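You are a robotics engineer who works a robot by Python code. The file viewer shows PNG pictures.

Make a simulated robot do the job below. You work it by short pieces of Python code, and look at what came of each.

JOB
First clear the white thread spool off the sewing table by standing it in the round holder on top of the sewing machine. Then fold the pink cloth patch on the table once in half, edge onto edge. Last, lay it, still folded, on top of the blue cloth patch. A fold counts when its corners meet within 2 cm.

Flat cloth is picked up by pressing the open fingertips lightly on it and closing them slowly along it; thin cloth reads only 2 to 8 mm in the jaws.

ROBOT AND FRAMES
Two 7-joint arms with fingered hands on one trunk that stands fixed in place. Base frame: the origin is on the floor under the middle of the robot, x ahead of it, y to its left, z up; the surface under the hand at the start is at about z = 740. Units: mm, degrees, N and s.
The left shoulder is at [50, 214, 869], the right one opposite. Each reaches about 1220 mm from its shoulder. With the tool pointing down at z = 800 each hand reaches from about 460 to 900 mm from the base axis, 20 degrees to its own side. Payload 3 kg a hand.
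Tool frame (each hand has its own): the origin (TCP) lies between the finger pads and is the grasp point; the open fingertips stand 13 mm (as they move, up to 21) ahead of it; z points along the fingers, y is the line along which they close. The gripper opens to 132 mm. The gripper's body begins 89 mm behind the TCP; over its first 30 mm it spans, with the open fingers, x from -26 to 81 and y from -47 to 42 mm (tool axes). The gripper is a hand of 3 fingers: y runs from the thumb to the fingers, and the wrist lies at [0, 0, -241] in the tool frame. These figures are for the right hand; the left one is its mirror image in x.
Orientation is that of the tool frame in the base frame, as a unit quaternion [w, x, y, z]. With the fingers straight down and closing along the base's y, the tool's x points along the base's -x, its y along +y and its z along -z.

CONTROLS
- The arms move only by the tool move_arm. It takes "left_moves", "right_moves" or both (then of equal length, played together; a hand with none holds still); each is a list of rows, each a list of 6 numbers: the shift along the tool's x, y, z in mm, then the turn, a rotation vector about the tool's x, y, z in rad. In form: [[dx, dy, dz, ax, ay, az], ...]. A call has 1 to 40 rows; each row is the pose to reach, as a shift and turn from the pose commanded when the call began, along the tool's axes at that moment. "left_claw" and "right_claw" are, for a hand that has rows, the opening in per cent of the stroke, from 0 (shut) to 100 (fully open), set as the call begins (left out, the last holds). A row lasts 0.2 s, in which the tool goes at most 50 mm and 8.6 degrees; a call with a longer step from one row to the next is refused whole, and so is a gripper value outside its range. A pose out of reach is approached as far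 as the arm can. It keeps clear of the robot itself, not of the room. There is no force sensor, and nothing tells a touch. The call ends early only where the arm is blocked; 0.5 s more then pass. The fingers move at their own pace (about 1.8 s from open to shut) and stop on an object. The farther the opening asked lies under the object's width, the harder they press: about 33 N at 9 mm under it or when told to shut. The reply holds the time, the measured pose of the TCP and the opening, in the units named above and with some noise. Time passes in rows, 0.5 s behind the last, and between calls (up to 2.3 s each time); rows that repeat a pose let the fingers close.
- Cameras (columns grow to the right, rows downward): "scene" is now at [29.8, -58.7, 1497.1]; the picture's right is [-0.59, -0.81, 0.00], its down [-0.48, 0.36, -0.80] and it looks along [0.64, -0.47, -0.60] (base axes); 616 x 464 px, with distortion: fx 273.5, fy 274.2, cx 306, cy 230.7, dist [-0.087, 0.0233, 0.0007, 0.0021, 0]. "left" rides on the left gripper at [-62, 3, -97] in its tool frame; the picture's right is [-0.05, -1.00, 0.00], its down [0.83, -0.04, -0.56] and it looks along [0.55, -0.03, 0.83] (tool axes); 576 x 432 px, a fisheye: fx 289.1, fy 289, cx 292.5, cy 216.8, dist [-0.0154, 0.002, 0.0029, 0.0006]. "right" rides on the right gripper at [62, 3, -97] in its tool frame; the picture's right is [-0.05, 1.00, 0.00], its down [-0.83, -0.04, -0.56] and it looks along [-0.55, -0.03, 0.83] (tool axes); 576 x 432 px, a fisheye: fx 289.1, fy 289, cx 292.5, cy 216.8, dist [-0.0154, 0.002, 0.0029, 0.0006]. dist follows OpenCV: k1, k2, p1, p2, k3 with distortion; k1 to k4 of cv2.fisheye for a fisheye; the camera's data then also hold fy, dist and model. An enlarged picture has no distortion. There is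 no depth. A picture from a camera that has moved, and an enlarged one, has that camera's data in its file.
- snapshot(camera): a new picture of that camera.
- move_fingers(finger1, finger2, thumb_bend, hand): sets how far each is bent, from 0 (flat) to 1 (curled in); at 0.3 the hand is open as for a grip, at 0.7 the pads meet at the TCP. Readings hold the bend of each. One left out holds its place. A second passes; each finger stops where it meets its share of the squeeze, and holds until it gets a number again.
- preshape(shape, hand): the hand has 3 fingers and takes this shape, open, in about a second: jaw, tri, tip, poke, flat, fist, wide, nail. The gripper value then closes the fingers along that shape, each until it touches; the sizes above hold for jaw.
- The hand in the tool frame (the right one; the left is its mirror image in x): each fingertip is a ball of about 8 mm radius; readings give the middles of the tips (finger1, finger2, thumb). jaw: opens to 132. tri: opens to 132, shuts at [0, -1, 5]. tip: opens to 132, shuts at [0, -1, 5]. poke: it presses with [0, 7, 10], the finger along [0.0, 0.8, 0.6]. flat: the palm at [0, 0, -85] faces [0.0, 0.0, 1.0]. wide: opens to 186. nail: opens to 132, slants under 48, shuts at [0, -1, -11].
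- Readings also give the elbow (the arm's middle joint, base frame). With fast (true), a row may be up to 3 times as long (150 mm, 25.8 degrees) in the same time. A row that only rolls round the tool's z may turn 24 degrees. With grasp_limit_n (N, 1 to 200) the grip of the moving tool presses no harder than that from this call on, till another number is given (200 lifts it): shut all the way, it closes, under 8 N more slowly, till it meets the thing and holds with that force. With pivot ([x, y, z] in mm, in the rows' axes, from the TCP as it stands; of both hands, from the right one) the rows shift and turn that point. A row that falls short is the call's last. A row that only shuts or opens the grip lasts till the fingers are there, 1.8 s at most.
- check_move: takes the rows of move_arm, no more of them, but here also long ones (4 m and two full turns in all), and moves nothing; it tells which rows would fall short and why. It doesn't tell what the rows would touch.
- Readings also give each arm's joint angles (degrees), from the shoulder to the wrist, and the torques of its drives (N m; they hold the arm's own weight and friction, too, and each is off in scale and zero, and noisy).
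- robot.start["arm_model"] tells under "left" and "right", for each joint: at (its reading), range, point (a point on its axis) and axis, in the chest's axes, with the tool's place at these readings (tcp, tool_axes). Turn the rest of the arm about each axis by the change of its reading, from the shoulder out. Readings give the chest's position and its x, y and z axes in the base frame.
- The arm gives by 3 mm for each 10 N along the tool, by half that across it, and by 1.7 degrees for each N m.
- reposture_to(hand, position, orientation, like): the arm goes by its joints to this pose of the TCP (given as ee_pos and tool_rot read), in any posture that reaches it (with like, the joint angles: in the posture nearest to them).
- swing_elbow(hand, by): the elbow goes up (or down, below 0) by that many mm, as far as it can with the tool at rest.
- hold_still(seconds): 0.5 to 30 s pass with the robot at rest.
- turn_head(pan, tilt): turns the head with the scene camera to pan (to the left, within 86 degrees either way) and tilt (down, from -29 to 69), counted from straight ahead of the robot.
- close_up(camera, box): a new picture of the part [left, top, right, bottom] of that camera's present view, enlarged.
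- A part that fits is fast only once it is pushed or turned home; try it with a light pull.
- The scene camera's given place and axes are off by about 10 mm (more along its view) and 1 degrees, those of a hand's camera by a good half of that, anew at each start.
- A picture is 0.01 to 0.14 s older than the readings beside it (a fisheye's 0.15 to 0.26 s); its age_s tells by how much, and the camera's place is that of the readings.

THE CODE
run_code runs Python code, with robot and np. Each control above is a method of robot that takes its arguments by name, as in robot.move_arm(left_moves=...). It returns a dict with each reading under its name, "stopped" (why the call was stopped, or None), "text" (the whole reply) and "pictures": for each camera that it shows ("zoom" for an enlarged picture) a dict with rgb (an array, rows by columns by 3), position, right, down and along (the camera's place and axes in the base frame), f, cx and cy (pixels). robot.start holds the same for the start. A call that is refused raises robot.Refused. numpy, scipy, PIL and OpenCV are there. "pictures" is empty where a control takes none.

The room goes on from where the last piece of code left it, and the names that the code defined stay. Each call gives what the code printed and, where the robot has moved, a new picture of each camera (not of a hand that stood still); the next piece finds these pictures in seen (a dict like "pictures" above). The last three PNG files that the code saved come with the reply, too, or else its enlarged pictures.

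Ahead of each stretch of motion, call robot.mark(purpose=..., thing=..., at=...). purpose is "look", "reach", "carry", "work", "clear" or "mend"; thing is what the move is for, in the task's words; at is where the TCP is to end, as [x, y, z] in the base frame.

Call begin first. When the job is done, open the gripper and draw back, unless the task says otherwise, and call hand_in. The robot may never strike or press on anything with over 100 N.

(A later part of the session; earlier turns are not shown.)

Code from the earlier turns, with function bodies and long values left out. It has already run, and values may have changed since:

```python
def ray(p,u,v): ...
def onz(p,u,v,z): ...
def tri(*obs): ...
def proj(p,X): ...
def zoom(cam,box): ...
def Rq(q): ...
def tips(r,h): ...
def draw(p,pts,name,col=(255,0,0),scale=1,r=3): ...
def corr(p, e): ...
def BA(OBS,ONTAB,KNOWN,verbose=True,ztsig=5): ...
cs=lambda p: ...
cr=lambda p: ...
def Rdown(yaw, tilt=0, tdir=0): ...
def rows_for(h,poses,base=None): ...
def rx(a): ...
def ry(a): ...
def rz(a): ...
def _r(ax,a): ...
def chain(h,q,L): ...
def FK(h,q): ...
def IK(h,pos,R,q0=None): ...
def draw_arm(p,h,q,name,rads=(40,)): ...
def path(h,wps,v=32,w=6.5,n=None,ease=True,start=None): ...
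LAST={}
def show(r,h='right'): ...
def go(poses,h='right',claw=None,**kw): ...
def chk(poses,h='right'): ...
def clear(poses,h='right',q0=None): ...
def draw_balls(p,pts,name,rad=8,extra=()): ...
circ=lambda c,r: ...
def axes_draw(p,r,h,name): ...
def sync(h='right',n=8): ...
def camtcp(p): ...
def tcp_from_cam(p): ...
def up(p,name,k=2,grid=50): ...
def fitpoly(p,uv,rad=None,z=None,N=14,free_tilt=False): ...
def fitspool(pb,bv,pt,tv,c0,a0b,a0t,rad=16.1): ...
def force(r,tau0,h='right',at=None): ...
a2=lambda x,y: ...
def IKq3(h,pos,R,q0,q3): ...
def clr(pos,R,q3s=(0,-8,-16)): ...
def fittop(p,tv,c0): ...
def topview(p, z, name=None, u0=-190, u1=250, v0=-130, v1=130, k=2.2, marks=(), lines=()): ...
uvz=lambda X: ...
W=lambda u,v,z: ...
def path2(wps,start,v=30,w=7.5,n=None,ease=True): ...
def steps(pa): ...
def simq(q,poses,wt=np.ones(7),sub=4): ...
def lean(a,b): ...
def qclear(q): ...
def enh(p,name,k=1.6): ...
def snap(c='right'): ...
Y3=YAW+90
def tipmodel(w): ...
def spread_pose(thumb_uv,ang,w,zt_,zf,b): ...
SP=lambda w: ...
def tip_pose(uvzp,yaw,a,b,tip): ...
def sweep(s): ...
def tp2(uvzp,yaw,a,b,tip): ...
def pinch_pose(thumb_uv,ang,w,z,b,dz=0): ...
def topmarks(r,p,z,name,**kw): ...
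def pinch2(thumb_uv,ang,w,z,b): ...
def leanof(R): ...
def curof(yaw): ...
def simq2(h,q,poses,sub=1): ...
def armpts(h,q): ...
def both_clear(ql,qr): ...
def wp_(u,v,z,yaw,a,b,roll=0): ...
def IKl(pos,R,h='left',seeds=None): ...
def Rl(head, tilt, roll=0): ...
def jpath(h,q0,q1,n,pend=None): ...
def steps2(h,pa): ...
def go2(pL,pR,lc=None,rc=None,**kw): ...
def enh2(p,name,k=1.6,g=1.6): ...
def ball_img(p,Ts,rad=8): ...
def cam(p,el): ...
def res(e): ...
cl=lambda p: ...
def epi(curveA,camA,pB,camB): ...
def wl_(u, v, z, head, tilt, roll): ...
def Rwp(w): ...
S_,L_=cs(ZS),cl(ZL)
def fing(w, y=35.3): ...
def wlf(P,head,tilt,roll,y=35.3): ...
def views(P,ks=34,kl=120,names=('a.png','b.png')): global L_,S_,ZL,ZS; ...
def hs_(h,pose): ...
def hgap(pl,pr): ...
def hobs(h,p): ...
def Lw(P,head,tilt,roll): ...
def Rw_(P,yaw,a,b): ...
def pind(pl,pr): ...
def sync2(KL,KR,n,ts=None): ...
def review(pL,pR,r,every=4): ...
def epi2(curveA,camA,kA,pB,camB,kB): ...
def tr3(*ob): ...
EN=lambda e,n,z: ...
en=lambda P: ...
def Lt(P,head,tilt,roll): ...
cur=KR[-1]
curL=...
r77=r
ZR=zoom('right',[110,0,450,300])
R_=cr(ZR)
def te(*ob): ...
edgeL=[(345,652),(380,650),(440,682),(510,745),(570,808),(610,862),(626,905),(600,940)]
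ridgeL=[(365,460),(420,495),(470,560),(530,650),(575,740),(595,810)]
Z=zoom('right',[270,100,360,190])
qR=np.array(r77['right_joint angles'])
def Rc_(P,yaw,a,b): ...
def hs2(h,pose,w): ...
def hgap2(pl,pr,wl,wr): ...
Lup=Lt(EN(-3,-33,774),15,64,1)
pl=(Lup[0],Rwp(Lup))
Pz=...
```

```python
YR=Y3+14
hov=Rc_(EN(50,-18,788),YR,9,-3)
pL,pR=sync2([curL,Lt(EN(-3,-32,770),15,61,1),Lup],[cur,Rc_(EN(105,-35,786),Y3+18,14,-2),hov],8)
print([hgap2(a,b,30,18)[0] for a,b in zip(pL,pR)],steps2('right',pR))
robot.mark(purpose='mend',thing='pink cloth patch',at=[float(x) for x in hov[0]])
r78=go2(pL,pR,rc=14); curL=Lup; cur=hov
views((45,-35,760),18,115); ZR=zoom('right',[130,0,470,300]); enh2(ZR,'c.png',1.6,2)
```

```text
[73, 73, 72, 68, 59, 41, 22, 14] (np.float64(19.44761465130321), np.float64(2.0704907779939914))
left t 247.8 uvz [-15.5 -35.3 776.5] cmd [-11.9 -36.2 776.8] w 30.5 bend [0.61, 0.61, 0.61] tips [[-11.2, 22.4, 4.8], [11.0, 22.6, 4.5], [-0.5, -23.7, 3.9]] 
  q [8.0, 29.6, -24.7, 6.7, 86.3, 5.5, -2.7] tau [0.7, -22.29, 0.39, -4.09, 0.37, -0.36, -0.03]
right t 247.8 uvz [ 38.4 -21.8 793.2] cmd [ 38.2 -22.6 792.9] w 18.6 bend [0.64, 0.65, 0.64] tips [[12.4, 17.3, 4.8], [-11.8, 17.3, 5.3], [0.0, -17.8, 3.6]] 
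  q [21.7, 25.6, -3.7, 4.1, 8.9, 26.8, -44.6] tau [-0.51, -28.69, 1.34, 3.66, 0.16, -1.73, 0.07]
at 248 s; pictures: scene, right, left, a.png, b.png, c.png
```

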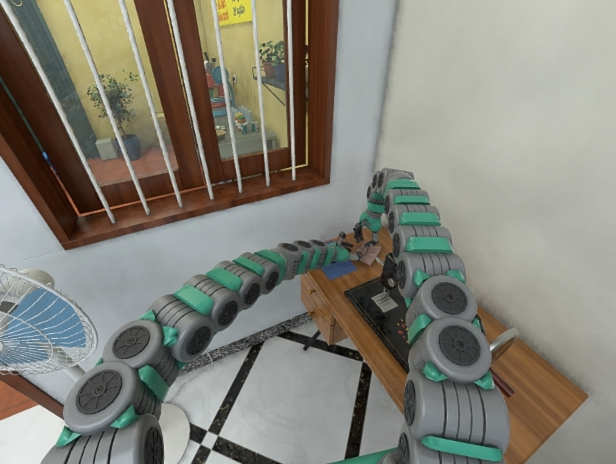

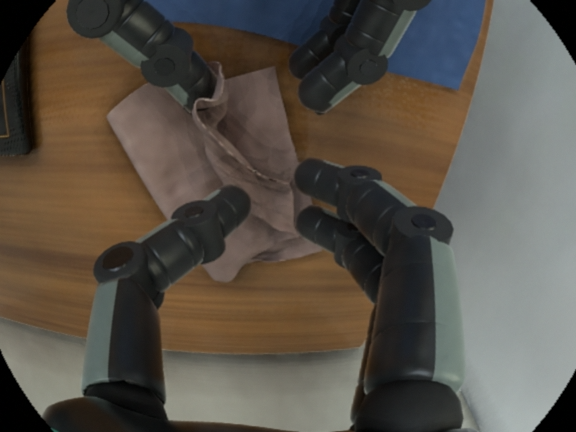

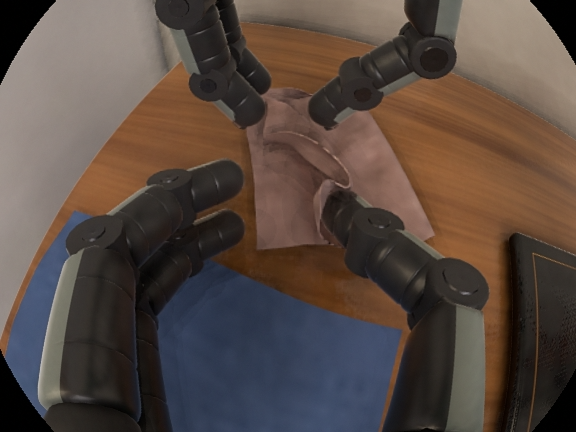

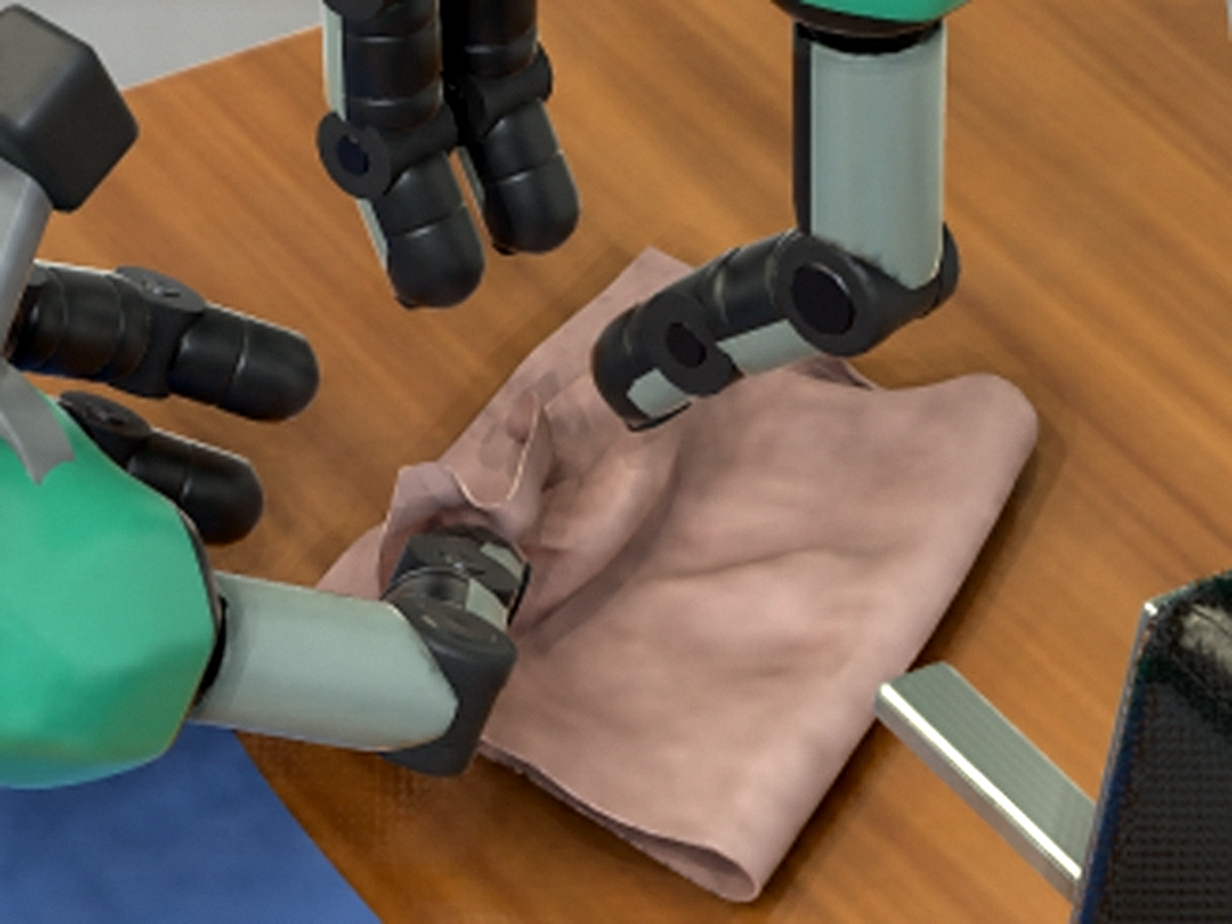

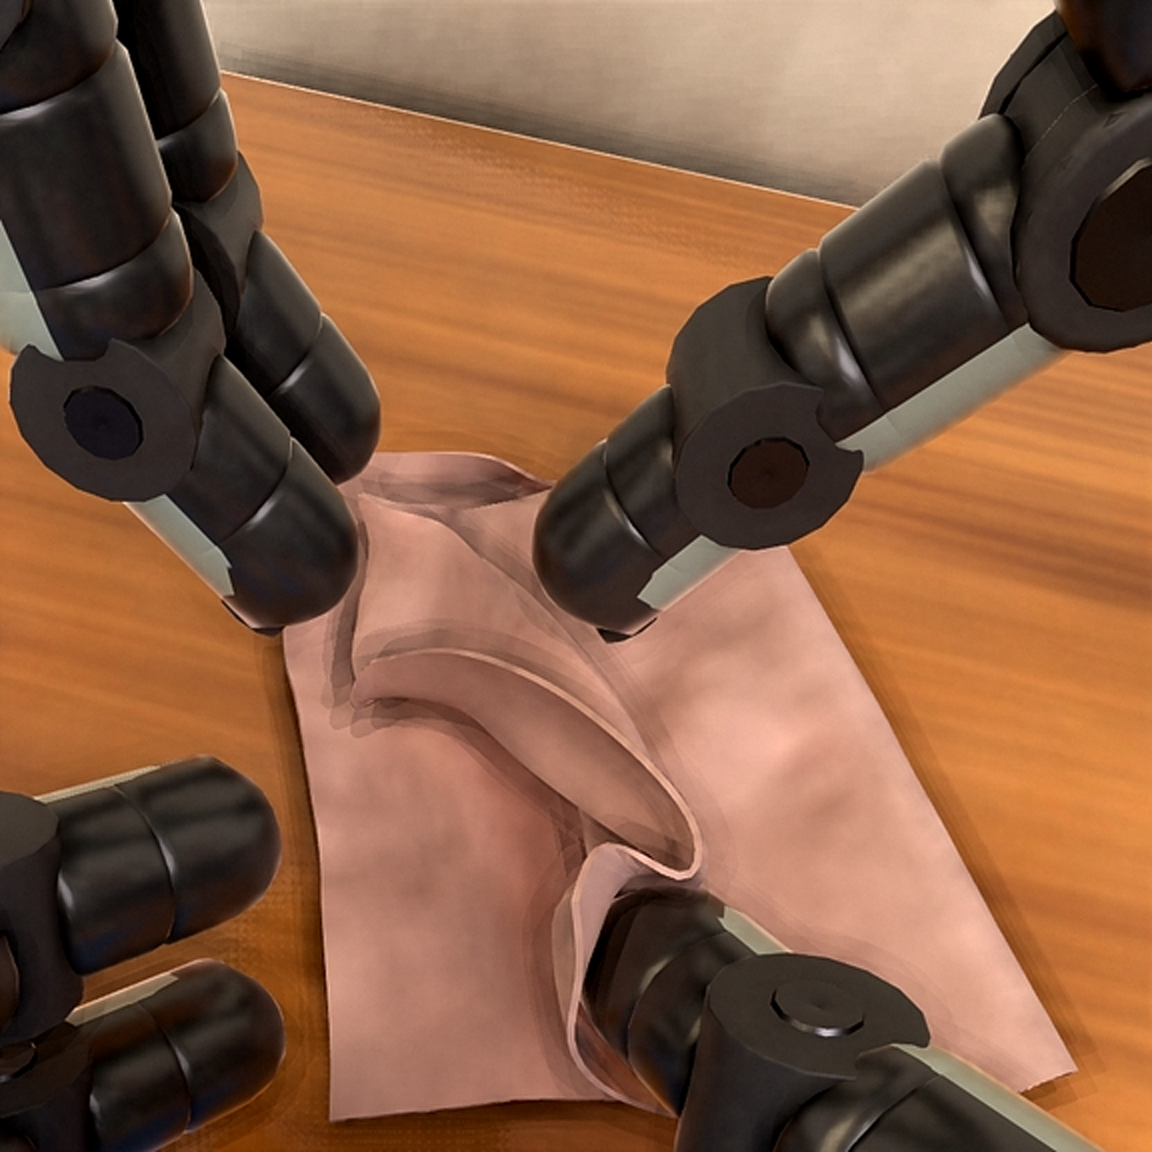

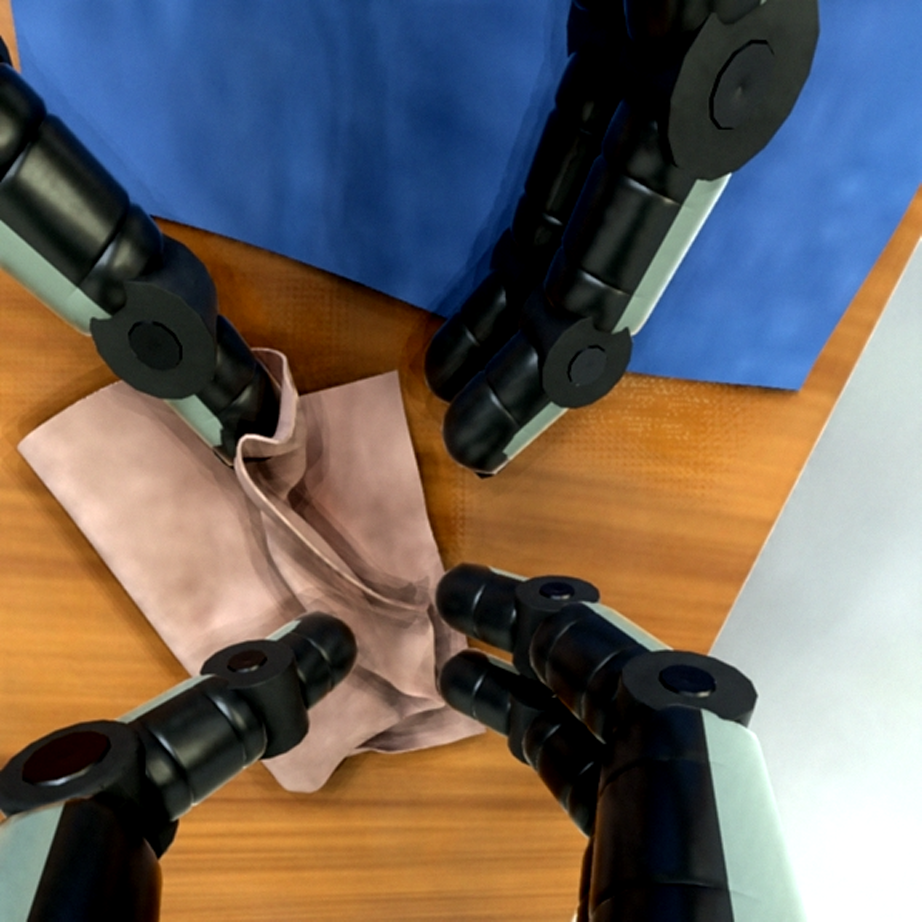

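```python
R_=cr(ZR)
edgeL=[(360,680),(385,656),(430,648),(490,660),(560,703),(625,760),(675,810),(700,850),(690,877)]
for pB in [(400,604),(370,592),(335,565),(295,528),(260,495)]:
    b=epi2(edgeL,L_,2,pB,R_,1.6); print('edge',b[0],en(b[1]),b[2])
print('tip',te((L_,358/2,493/2),(R_,443/1.6,704/1.6)))
print('p4',te((L_,331/2,1120/2),(R_,397/1.6,371/1.6)),'p1',te((S_,650/2,245/2),(R_,484/1.6,732/1.6)))
print([en(uvz(t)) for t in tips(r78,'left')],[en(uvz(t)) for t in tips(r78,'right')])
for pz in (759,):
    w=Rc_(EN(44,-18,pz),YR,9,-3); print(hgap2((np.array(r78['left_ee_pos']),Rq(r78['left_tool_rot'])),(w[0],Rwp(w)),30,18),[en(uvz(w[0]+Rwp(w)@t)) for t in tipmodel(18)])
```

```text
edge 0.0 [ 51.7 -15.2 766.2] [415. 649.]
edge 0.0 [ 43.  -21.3 772.6] [474. 656.]
edge 0.0 [ 31.8 -26.3 778.2] [537. 686.]
edge 0.0 [ 20.3 -31.3 780.9] [604. 740.]
edge 0.0 [ 11.8 -35.1 782. ] [659. 792.]
tip (array([ 94.4, -11.9, 758.7]), [0.0, 0.0])
p4 (array([  1.2,   1.9, 732.6]), [0.0, 0.0]) p1 (array([121.3,   0.5, 745.7]), [1.3, 1.3])
[array([  9.1,  13.3, 784.1]), array([ -0.9,  14.9, 764.3]), array([ -4.4, -31.3, 775.6])] [array([ 41.8,   1.8, 791.5]), array([ 65.6,  -2.9, 790.7]), array([ 47.1, -34.8, 786.7])]
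(10, (1, 2)) [array([ 35.6,   0.9, 761.4]), array([ 59.1,  -3.9, 761.6]), array([ 40.5, -35.6, 757.1])]
at 248 s; pictures: none, as the robot has not moved
```

```python
w1=Rc_(EN(46,-17,761),YR,9,-3); w2=Rc_(EN(46,-22,761),YR,9,-3)
pR=path2([w1],cur,v=10,n=5); r79=go2(None,pR); cur=w1
pR=path2([w2],cur,n=5); pR+= [pR[-1]]*2
r80=go2(None,pR,rc=0,grasp_limit_n=14); cur=w2
views((45,-35,760),18,115); ZR=zoom('right',[130,0,470,300]); enh2(ZR,'c.png',1.6,2)
```

```text
right t 249.3 uvz [ 35.6 -24.1 766.9] cmd [ 34.1 -23.4 765.9] w 18.6 bend [0.64, 0.65, 0.64] tips [[12.4, 17.3, 4.8], [-11.8, 17.3, 5.3], [0.0, -17.8, 3.6]] 
  q [21.7, 25.9, -3.9, 4.8, 8.9, 25.6, -45.0] tau [-0.7, -23.0, 0.3, -4.57, 0.23, 0.12, 0.03]
right t 251.2 uvz [ 37.3 -27.2 766.8] cmd [ 36.3 -28.  765.9] w 0.0 bend [0.7, 0.74, 0.7] tips [[12.1, 5.8, 7.1], [-12.2, -1.0, 3.4], [0.9, -3.6, 3.9]] 
  q [21.9, 25.6, -3.8, 5.3, 9.1, 25.2, -45.5] tau [-0.63, -24.13, 0.6, -4.56, 0.16, -0.57, 0.1]
at 254 s; pictures: scene, right, a.png, b.png, c.png
```

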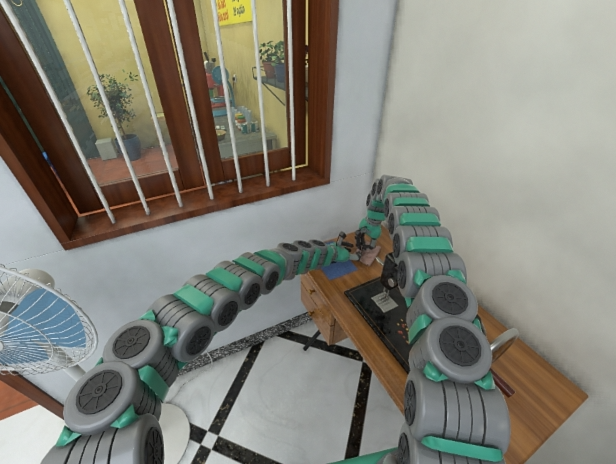

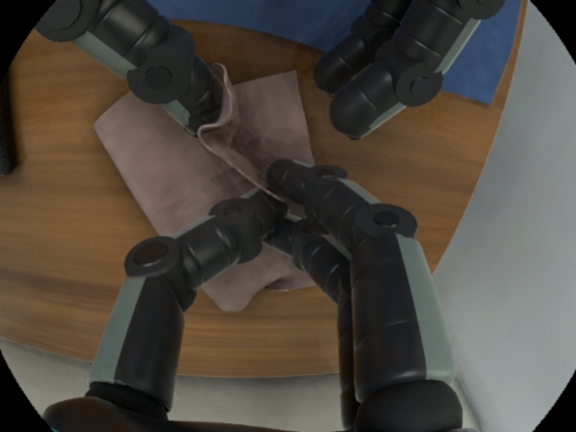

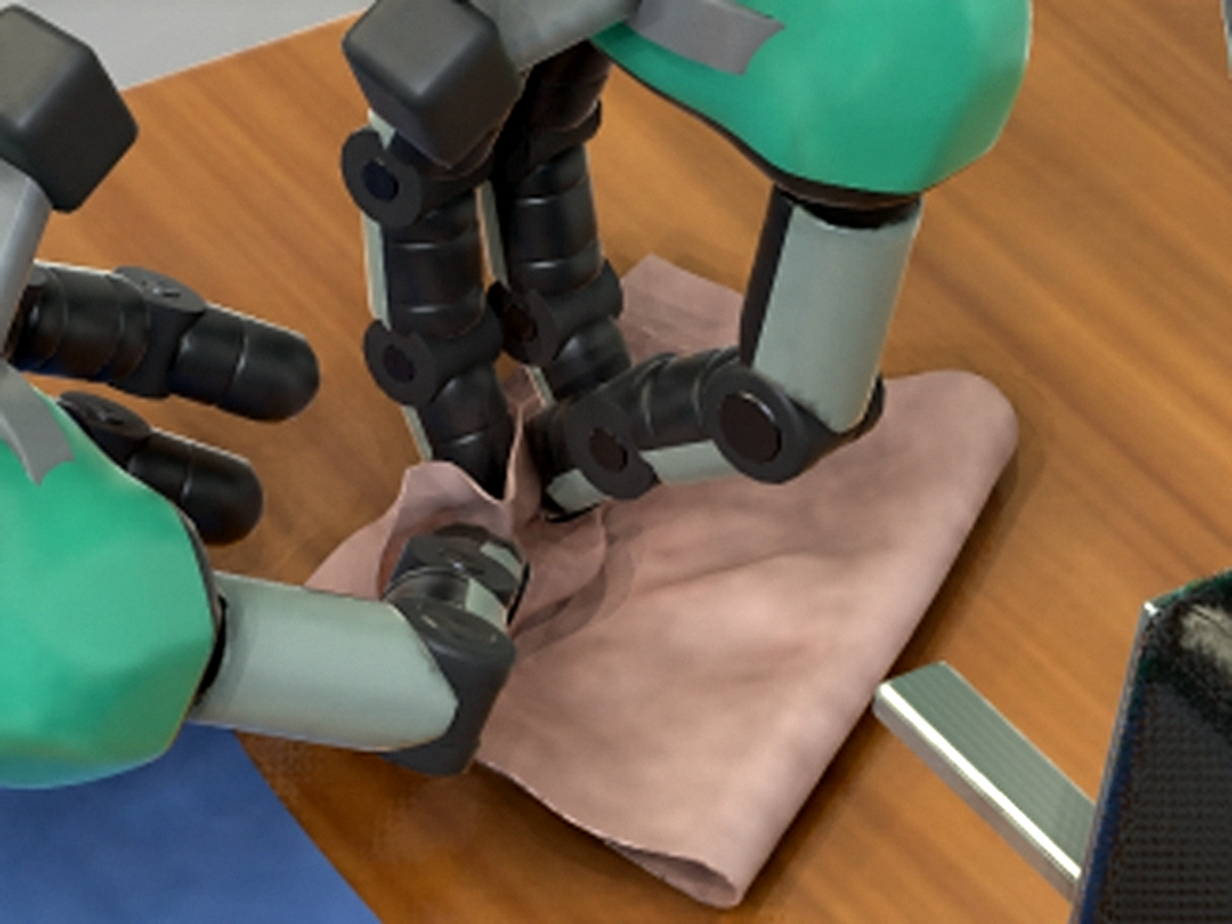

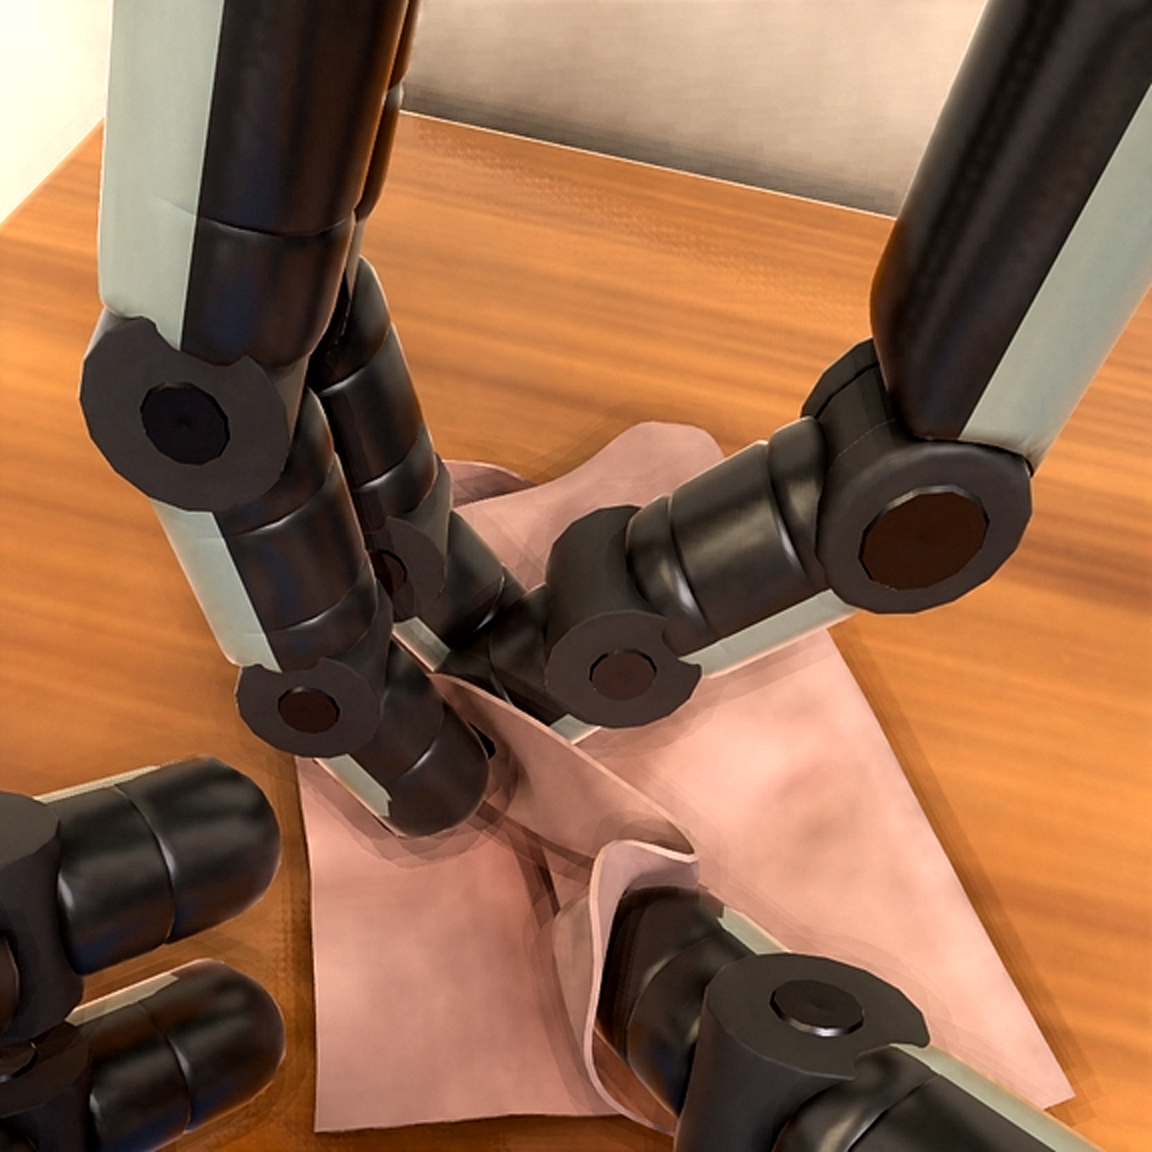

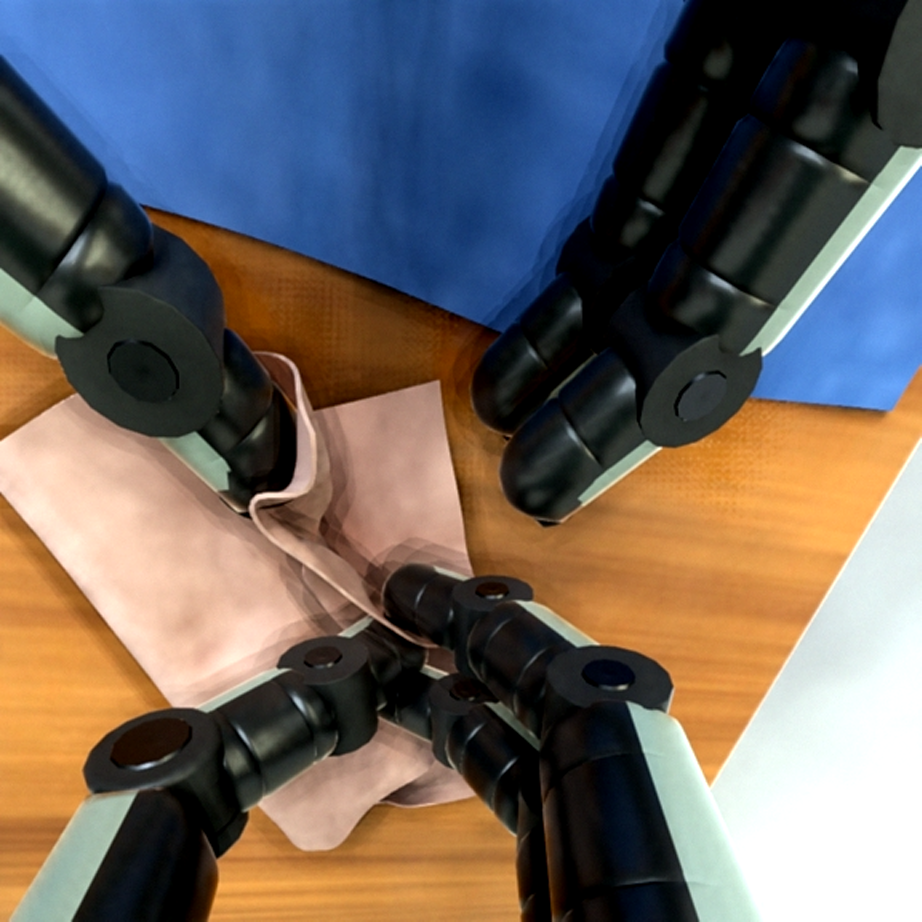

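```python
tL0=r80['left_joint torques']; tR0=r80['right_joint torques']
P0=np.array([-3,-33,774.]); dirn=np.array([-0.9,-0.25,0.35])
robot.mark(purpose='clear',thing='pink cloth patch',at=[float(x) for x in Lt(EN(*(P0+20*dirn)),12,63,1)[0]])
for s_ in (7,13,19):
    w=Lt(EN(*(P0+s_*dirn)),15-s_*0.25,64-s_*0.1,1); pL=path2([w],curL,n=2)
    r=go2(pL,None); curL=w
    FL=force(r,tL0,'left')[0]; FR=force(r,tR0,'right')[0]; print('  F left',FL.round(1),'right',FR.round(1))
    if np.linalg.norm(FR)>8: break
r81=r
views((30,-40,760),18,125); ZR=zoom('right',[130,0,470,300]); enh2(ZR,'c.png',1.6,2)
```

```text
left t 254.6 uvz [-18.8 -40.6 777.8] cmd [-16.1 -40.2 779.3] w 30.4 bend [0.61, 0.61, 0.61] tips [[-11.2, 22.4, 4.8], [11.0, 22.6, 4.5], [-0.5, -23.7, 3.9]] 
  q [7.9, 29.1, -24.5, 7.1, 86.1, 6.3, -2.6] tau [-0.28, -21.95, 0.29, -3.7, 0.34, -0.11, 0.02]
  F left [-0.8  0.8  0.7] right [ 0.6 -0.2  0.2]
left t 255.6 uvz [-21.2 -45.4 780.4] cmd [-19.8 -43.7 781.4] w 30.4 bend [0.61, 0.61, 0.61] tips [[-11.2, 22.4, 4.8], [11.0, 22.6, 4.5], [-0.5, -23.7, 3.9]] 
  q [8.0, 28.8, -24.3, 7.3, 85.6, 7.0, -2.9] tau [0.07, -22.28, 0.83, -3.68, 0.37, -0.18, -0.04]
  F left [-0.5  0.   0.4] right [ 0.6 -0.2 -0.2]
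left t 256.6 uvz [-25.4 -47.  783. ] cmd [-23.4 -47.1 783.6] w 30.4 bend [0.61, 0.61, 0.61] tips [[-11.2, 22.4, 4.8], [11.0, 22.6, 4.5], [-0.5, -23.7, 3.9]] 
  q [7.6, 28.4, -23.8, 7.6, 85.3, 7.7, -2.8] tau [0.01, -23.11, -0.57, -4.78, 0.55, -0.25, -0.02]
  F left [-1.2  1.4  0.4] right [ 0.6 -0.2 -0.1]
at 259 s; pictures: scene, left, a.png, b.png, c.png
```

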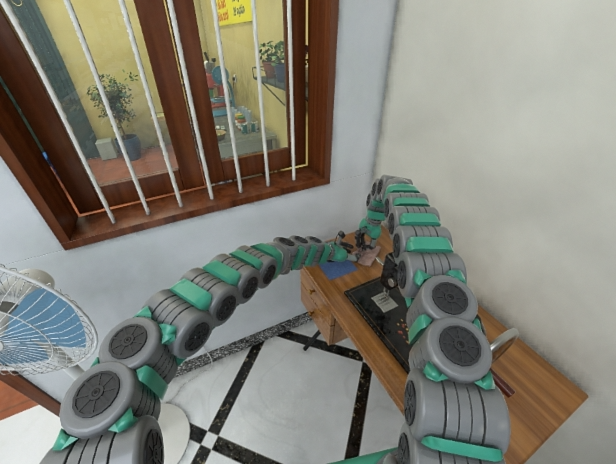

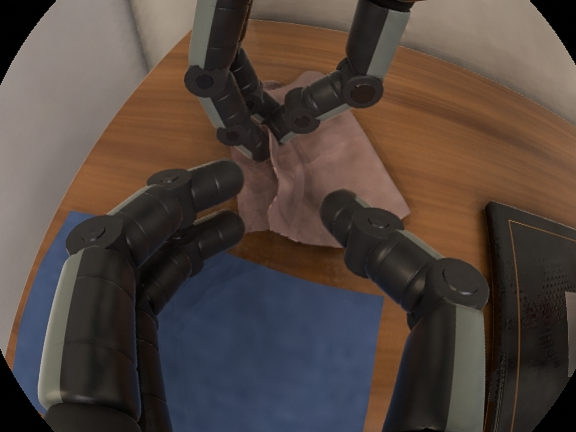

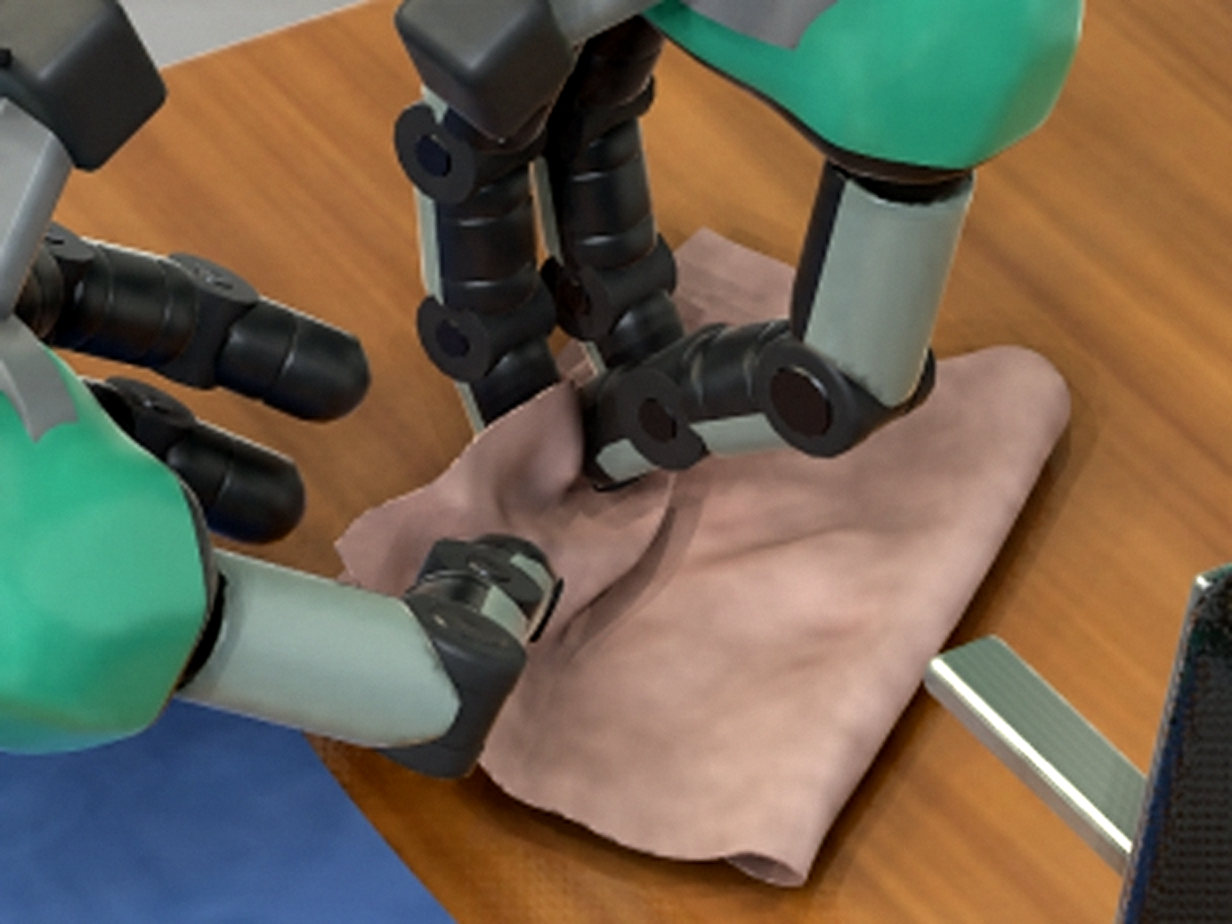

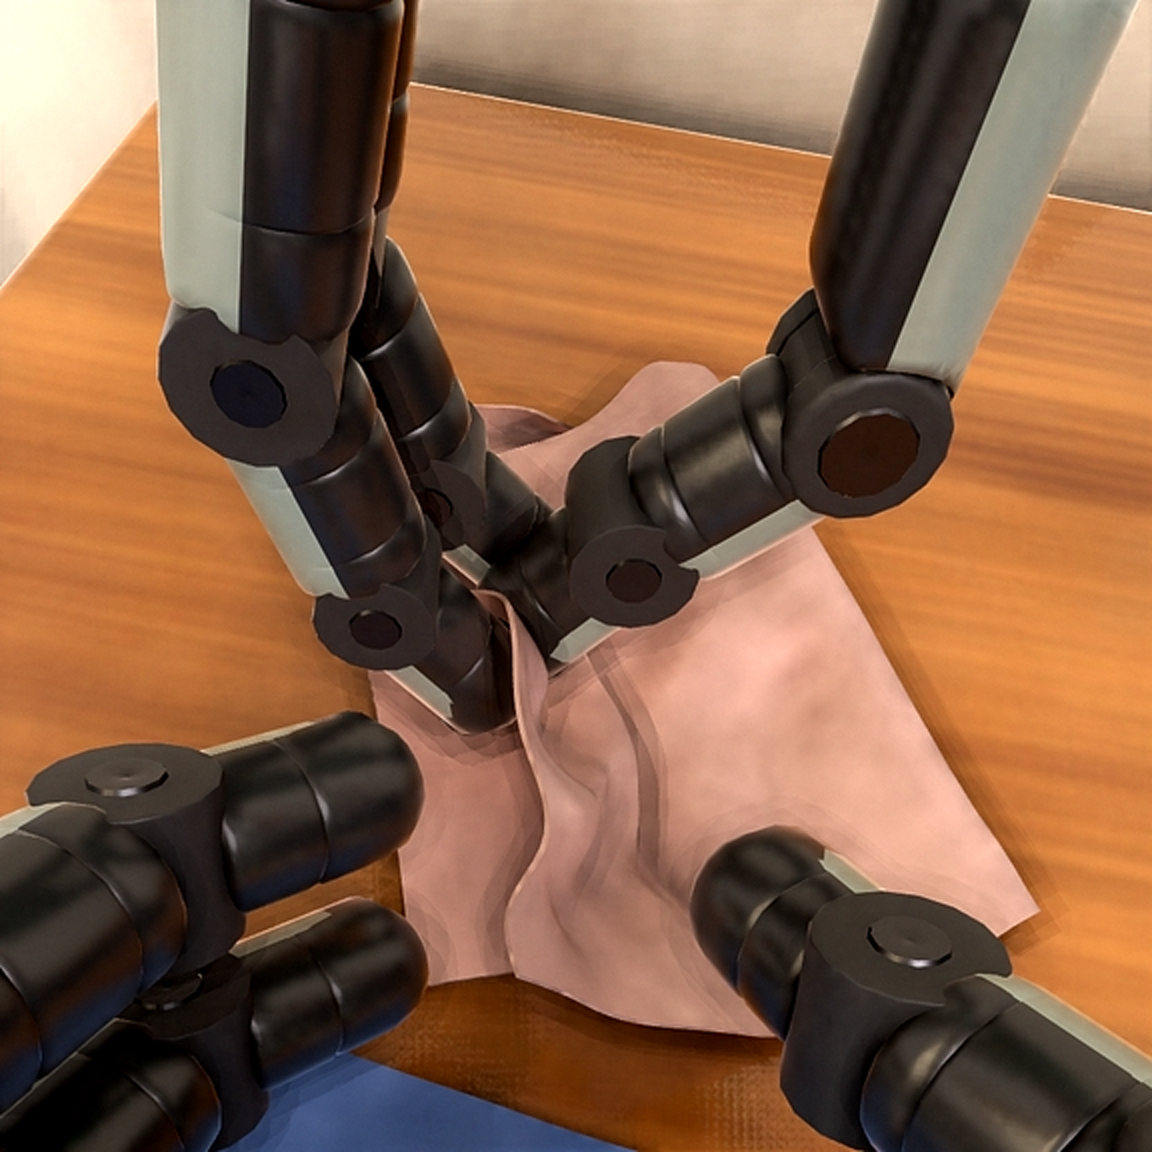

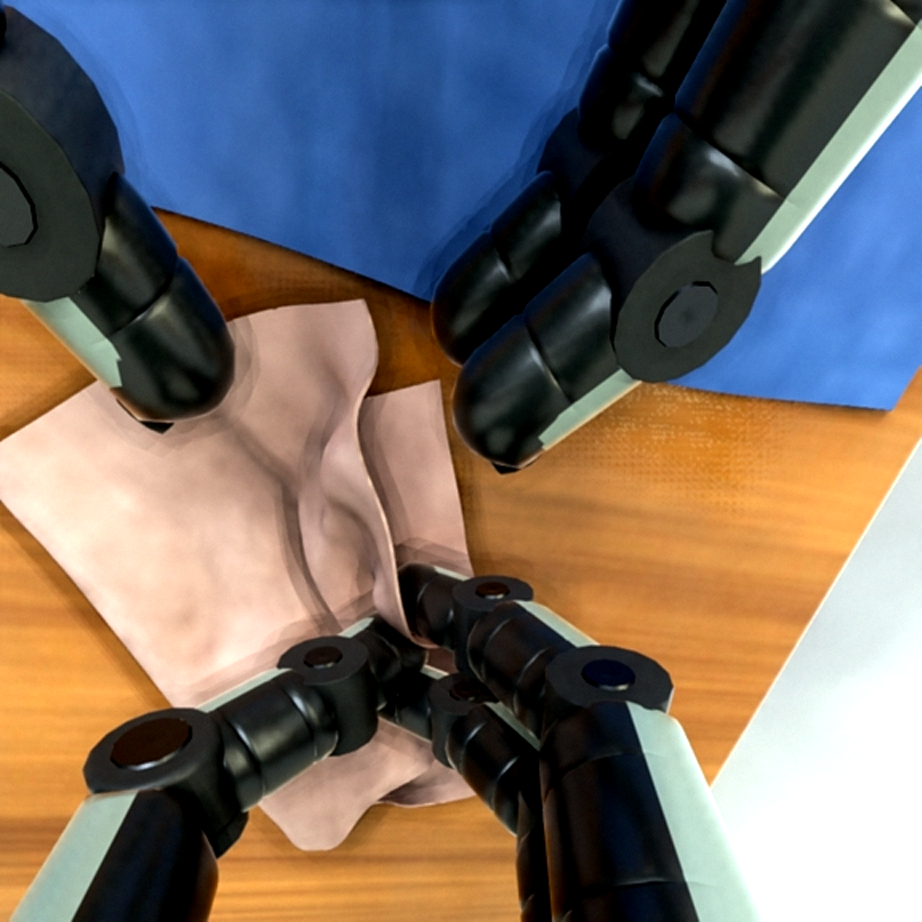

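```python
import inspect
print(cur, curL)
views(EN(50,-35,750),6,2)
```

```text
(array([ 834.6, -399.8,  765.9]), 29.299999999999997, 9.486832980505138, 33.73494882292201, 0) (array([ 800.4, -347.3,  783.6]), 26.549999999999997, 62.1, -64.45, 0)
at 262 s; pictures: a.png, b.png
```

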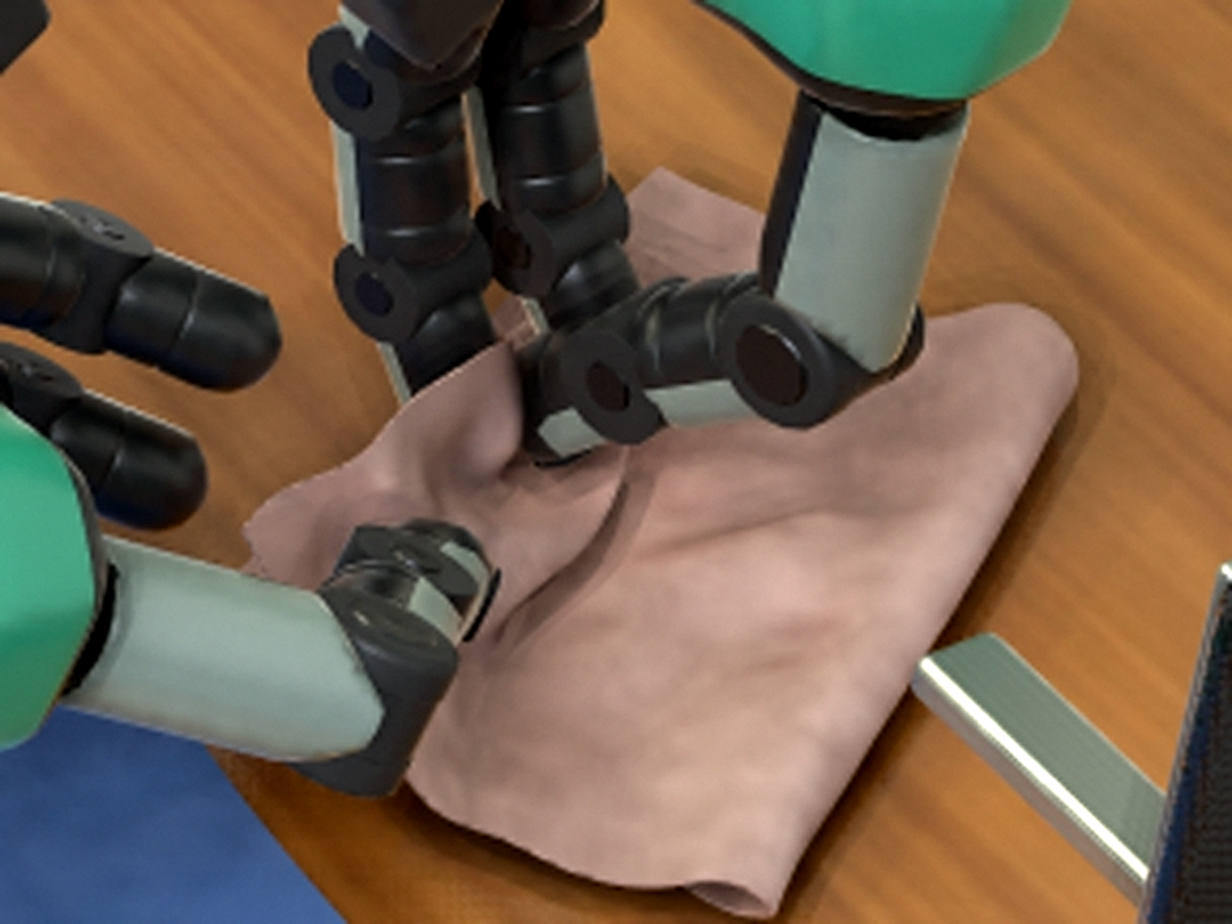

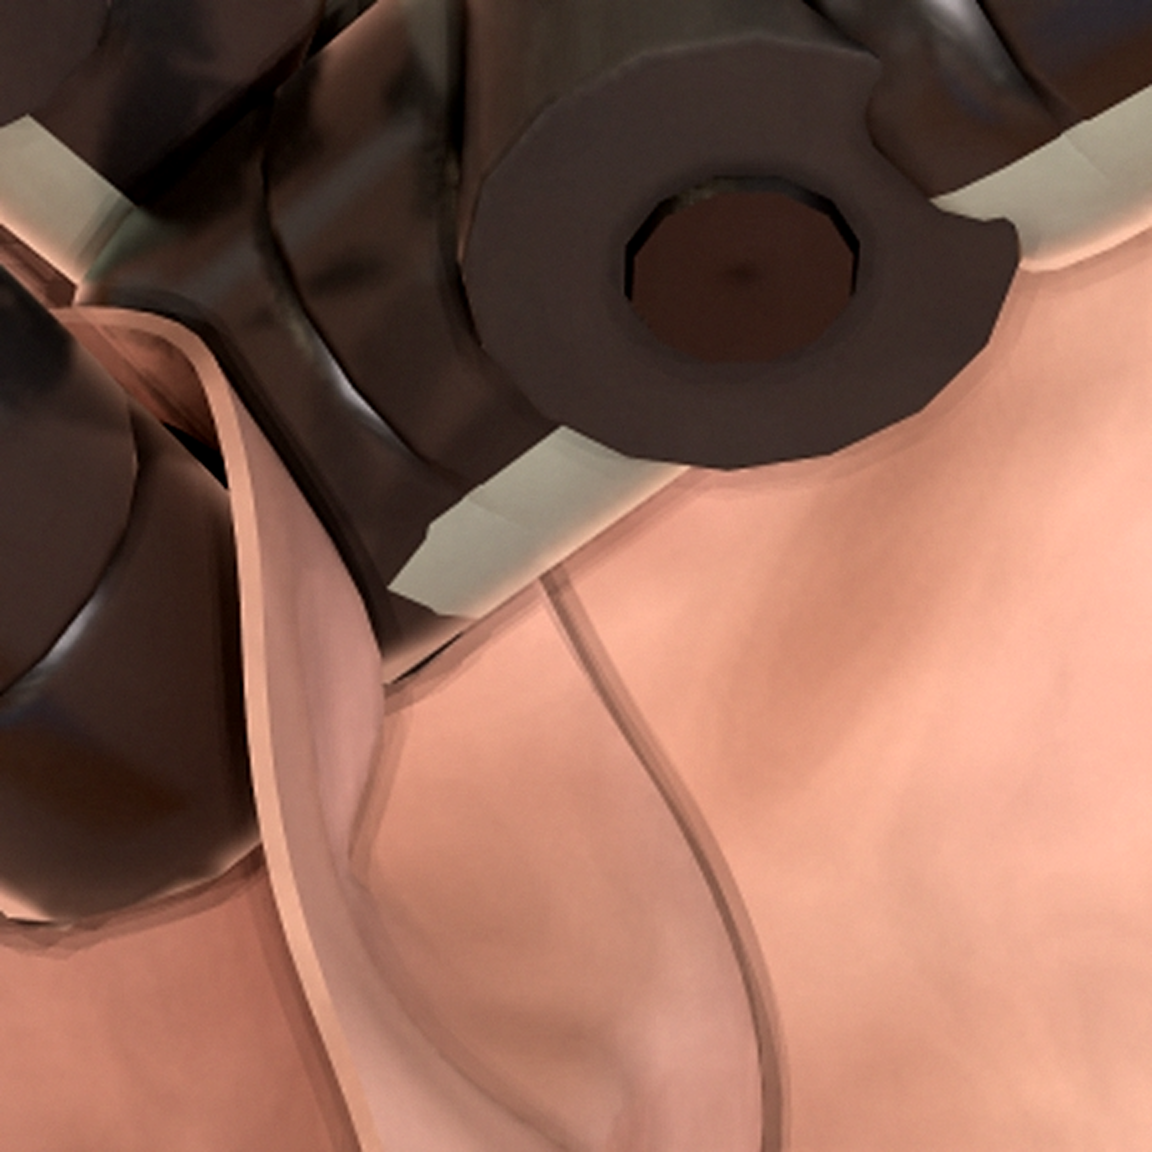

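```python
ps=snap('scene'); pl=snap('left'); pr=snap('right')
enh2(ps,'a.png',2,1.2); enh2(pl,'b.png',2,1.2); enh2(pr,'c.png',2,1.2)
print(LAST['r']['text'])
```

```text
clock: 256.6
left_ee_pos: [800.0, -345.4, 783.0]
left_tool_rot: [0.434, 0.451, 0.73, -0.276]
left_grip_width: 30.4
left_shape: jaw
left_bend: [0.61, 0.61, 0.61]
left_fingertips: [[-11.2, 22.4, 4.8], [11.0, 22.6, 4.5], [-0.5, -23.7, 3.9]]
left_joint angles: [7.6, 28.4, -23.8, 7.6, 85.3, 7.7, -2.8]
left_joint torques: [0.01, -23.11, -0.57, -4.78, 0.55, -0.25, -0.02]
left_elbow: [523.5, 26.7, 1029.4]
right_ee_pos: [835.6, -400.8, 766.7]
right_tool_rot: [0.036, 0.504, 0.86, 0.074]
right_grip_width: 0.0
right_shape: jaw
right_bend: [0.71, 0.74, 0.7]
right_fingertips: [[11.3, 5.1, 6.8], [-11.8, -1.9, 4.6], [-0.3, -0.5, 4.3]]
right_joint angles: [21.9, 25.6, -3.8, 5.3, 9.1, 25.2, -45.5]
right_joint torques: [-0.38, -23.55, 0.65, -4.27, 0.27, 0.01, 0.0]
right_elbow: [567.8, -375.0, 1129.5]
left joints allow a turn about the tool's z of: [220.0, -200.0]
chest position: [-0.3, 0.1, 953.8]
chest axes: [[1.0, 0.0, 0.0], [0.0, 1.0, 0.0], [0.0, 0.0, 1.0]]
head pan, tilt: [-9.9, 36.8]
at 264 s; pictures: a.png, b.png, c.png
```

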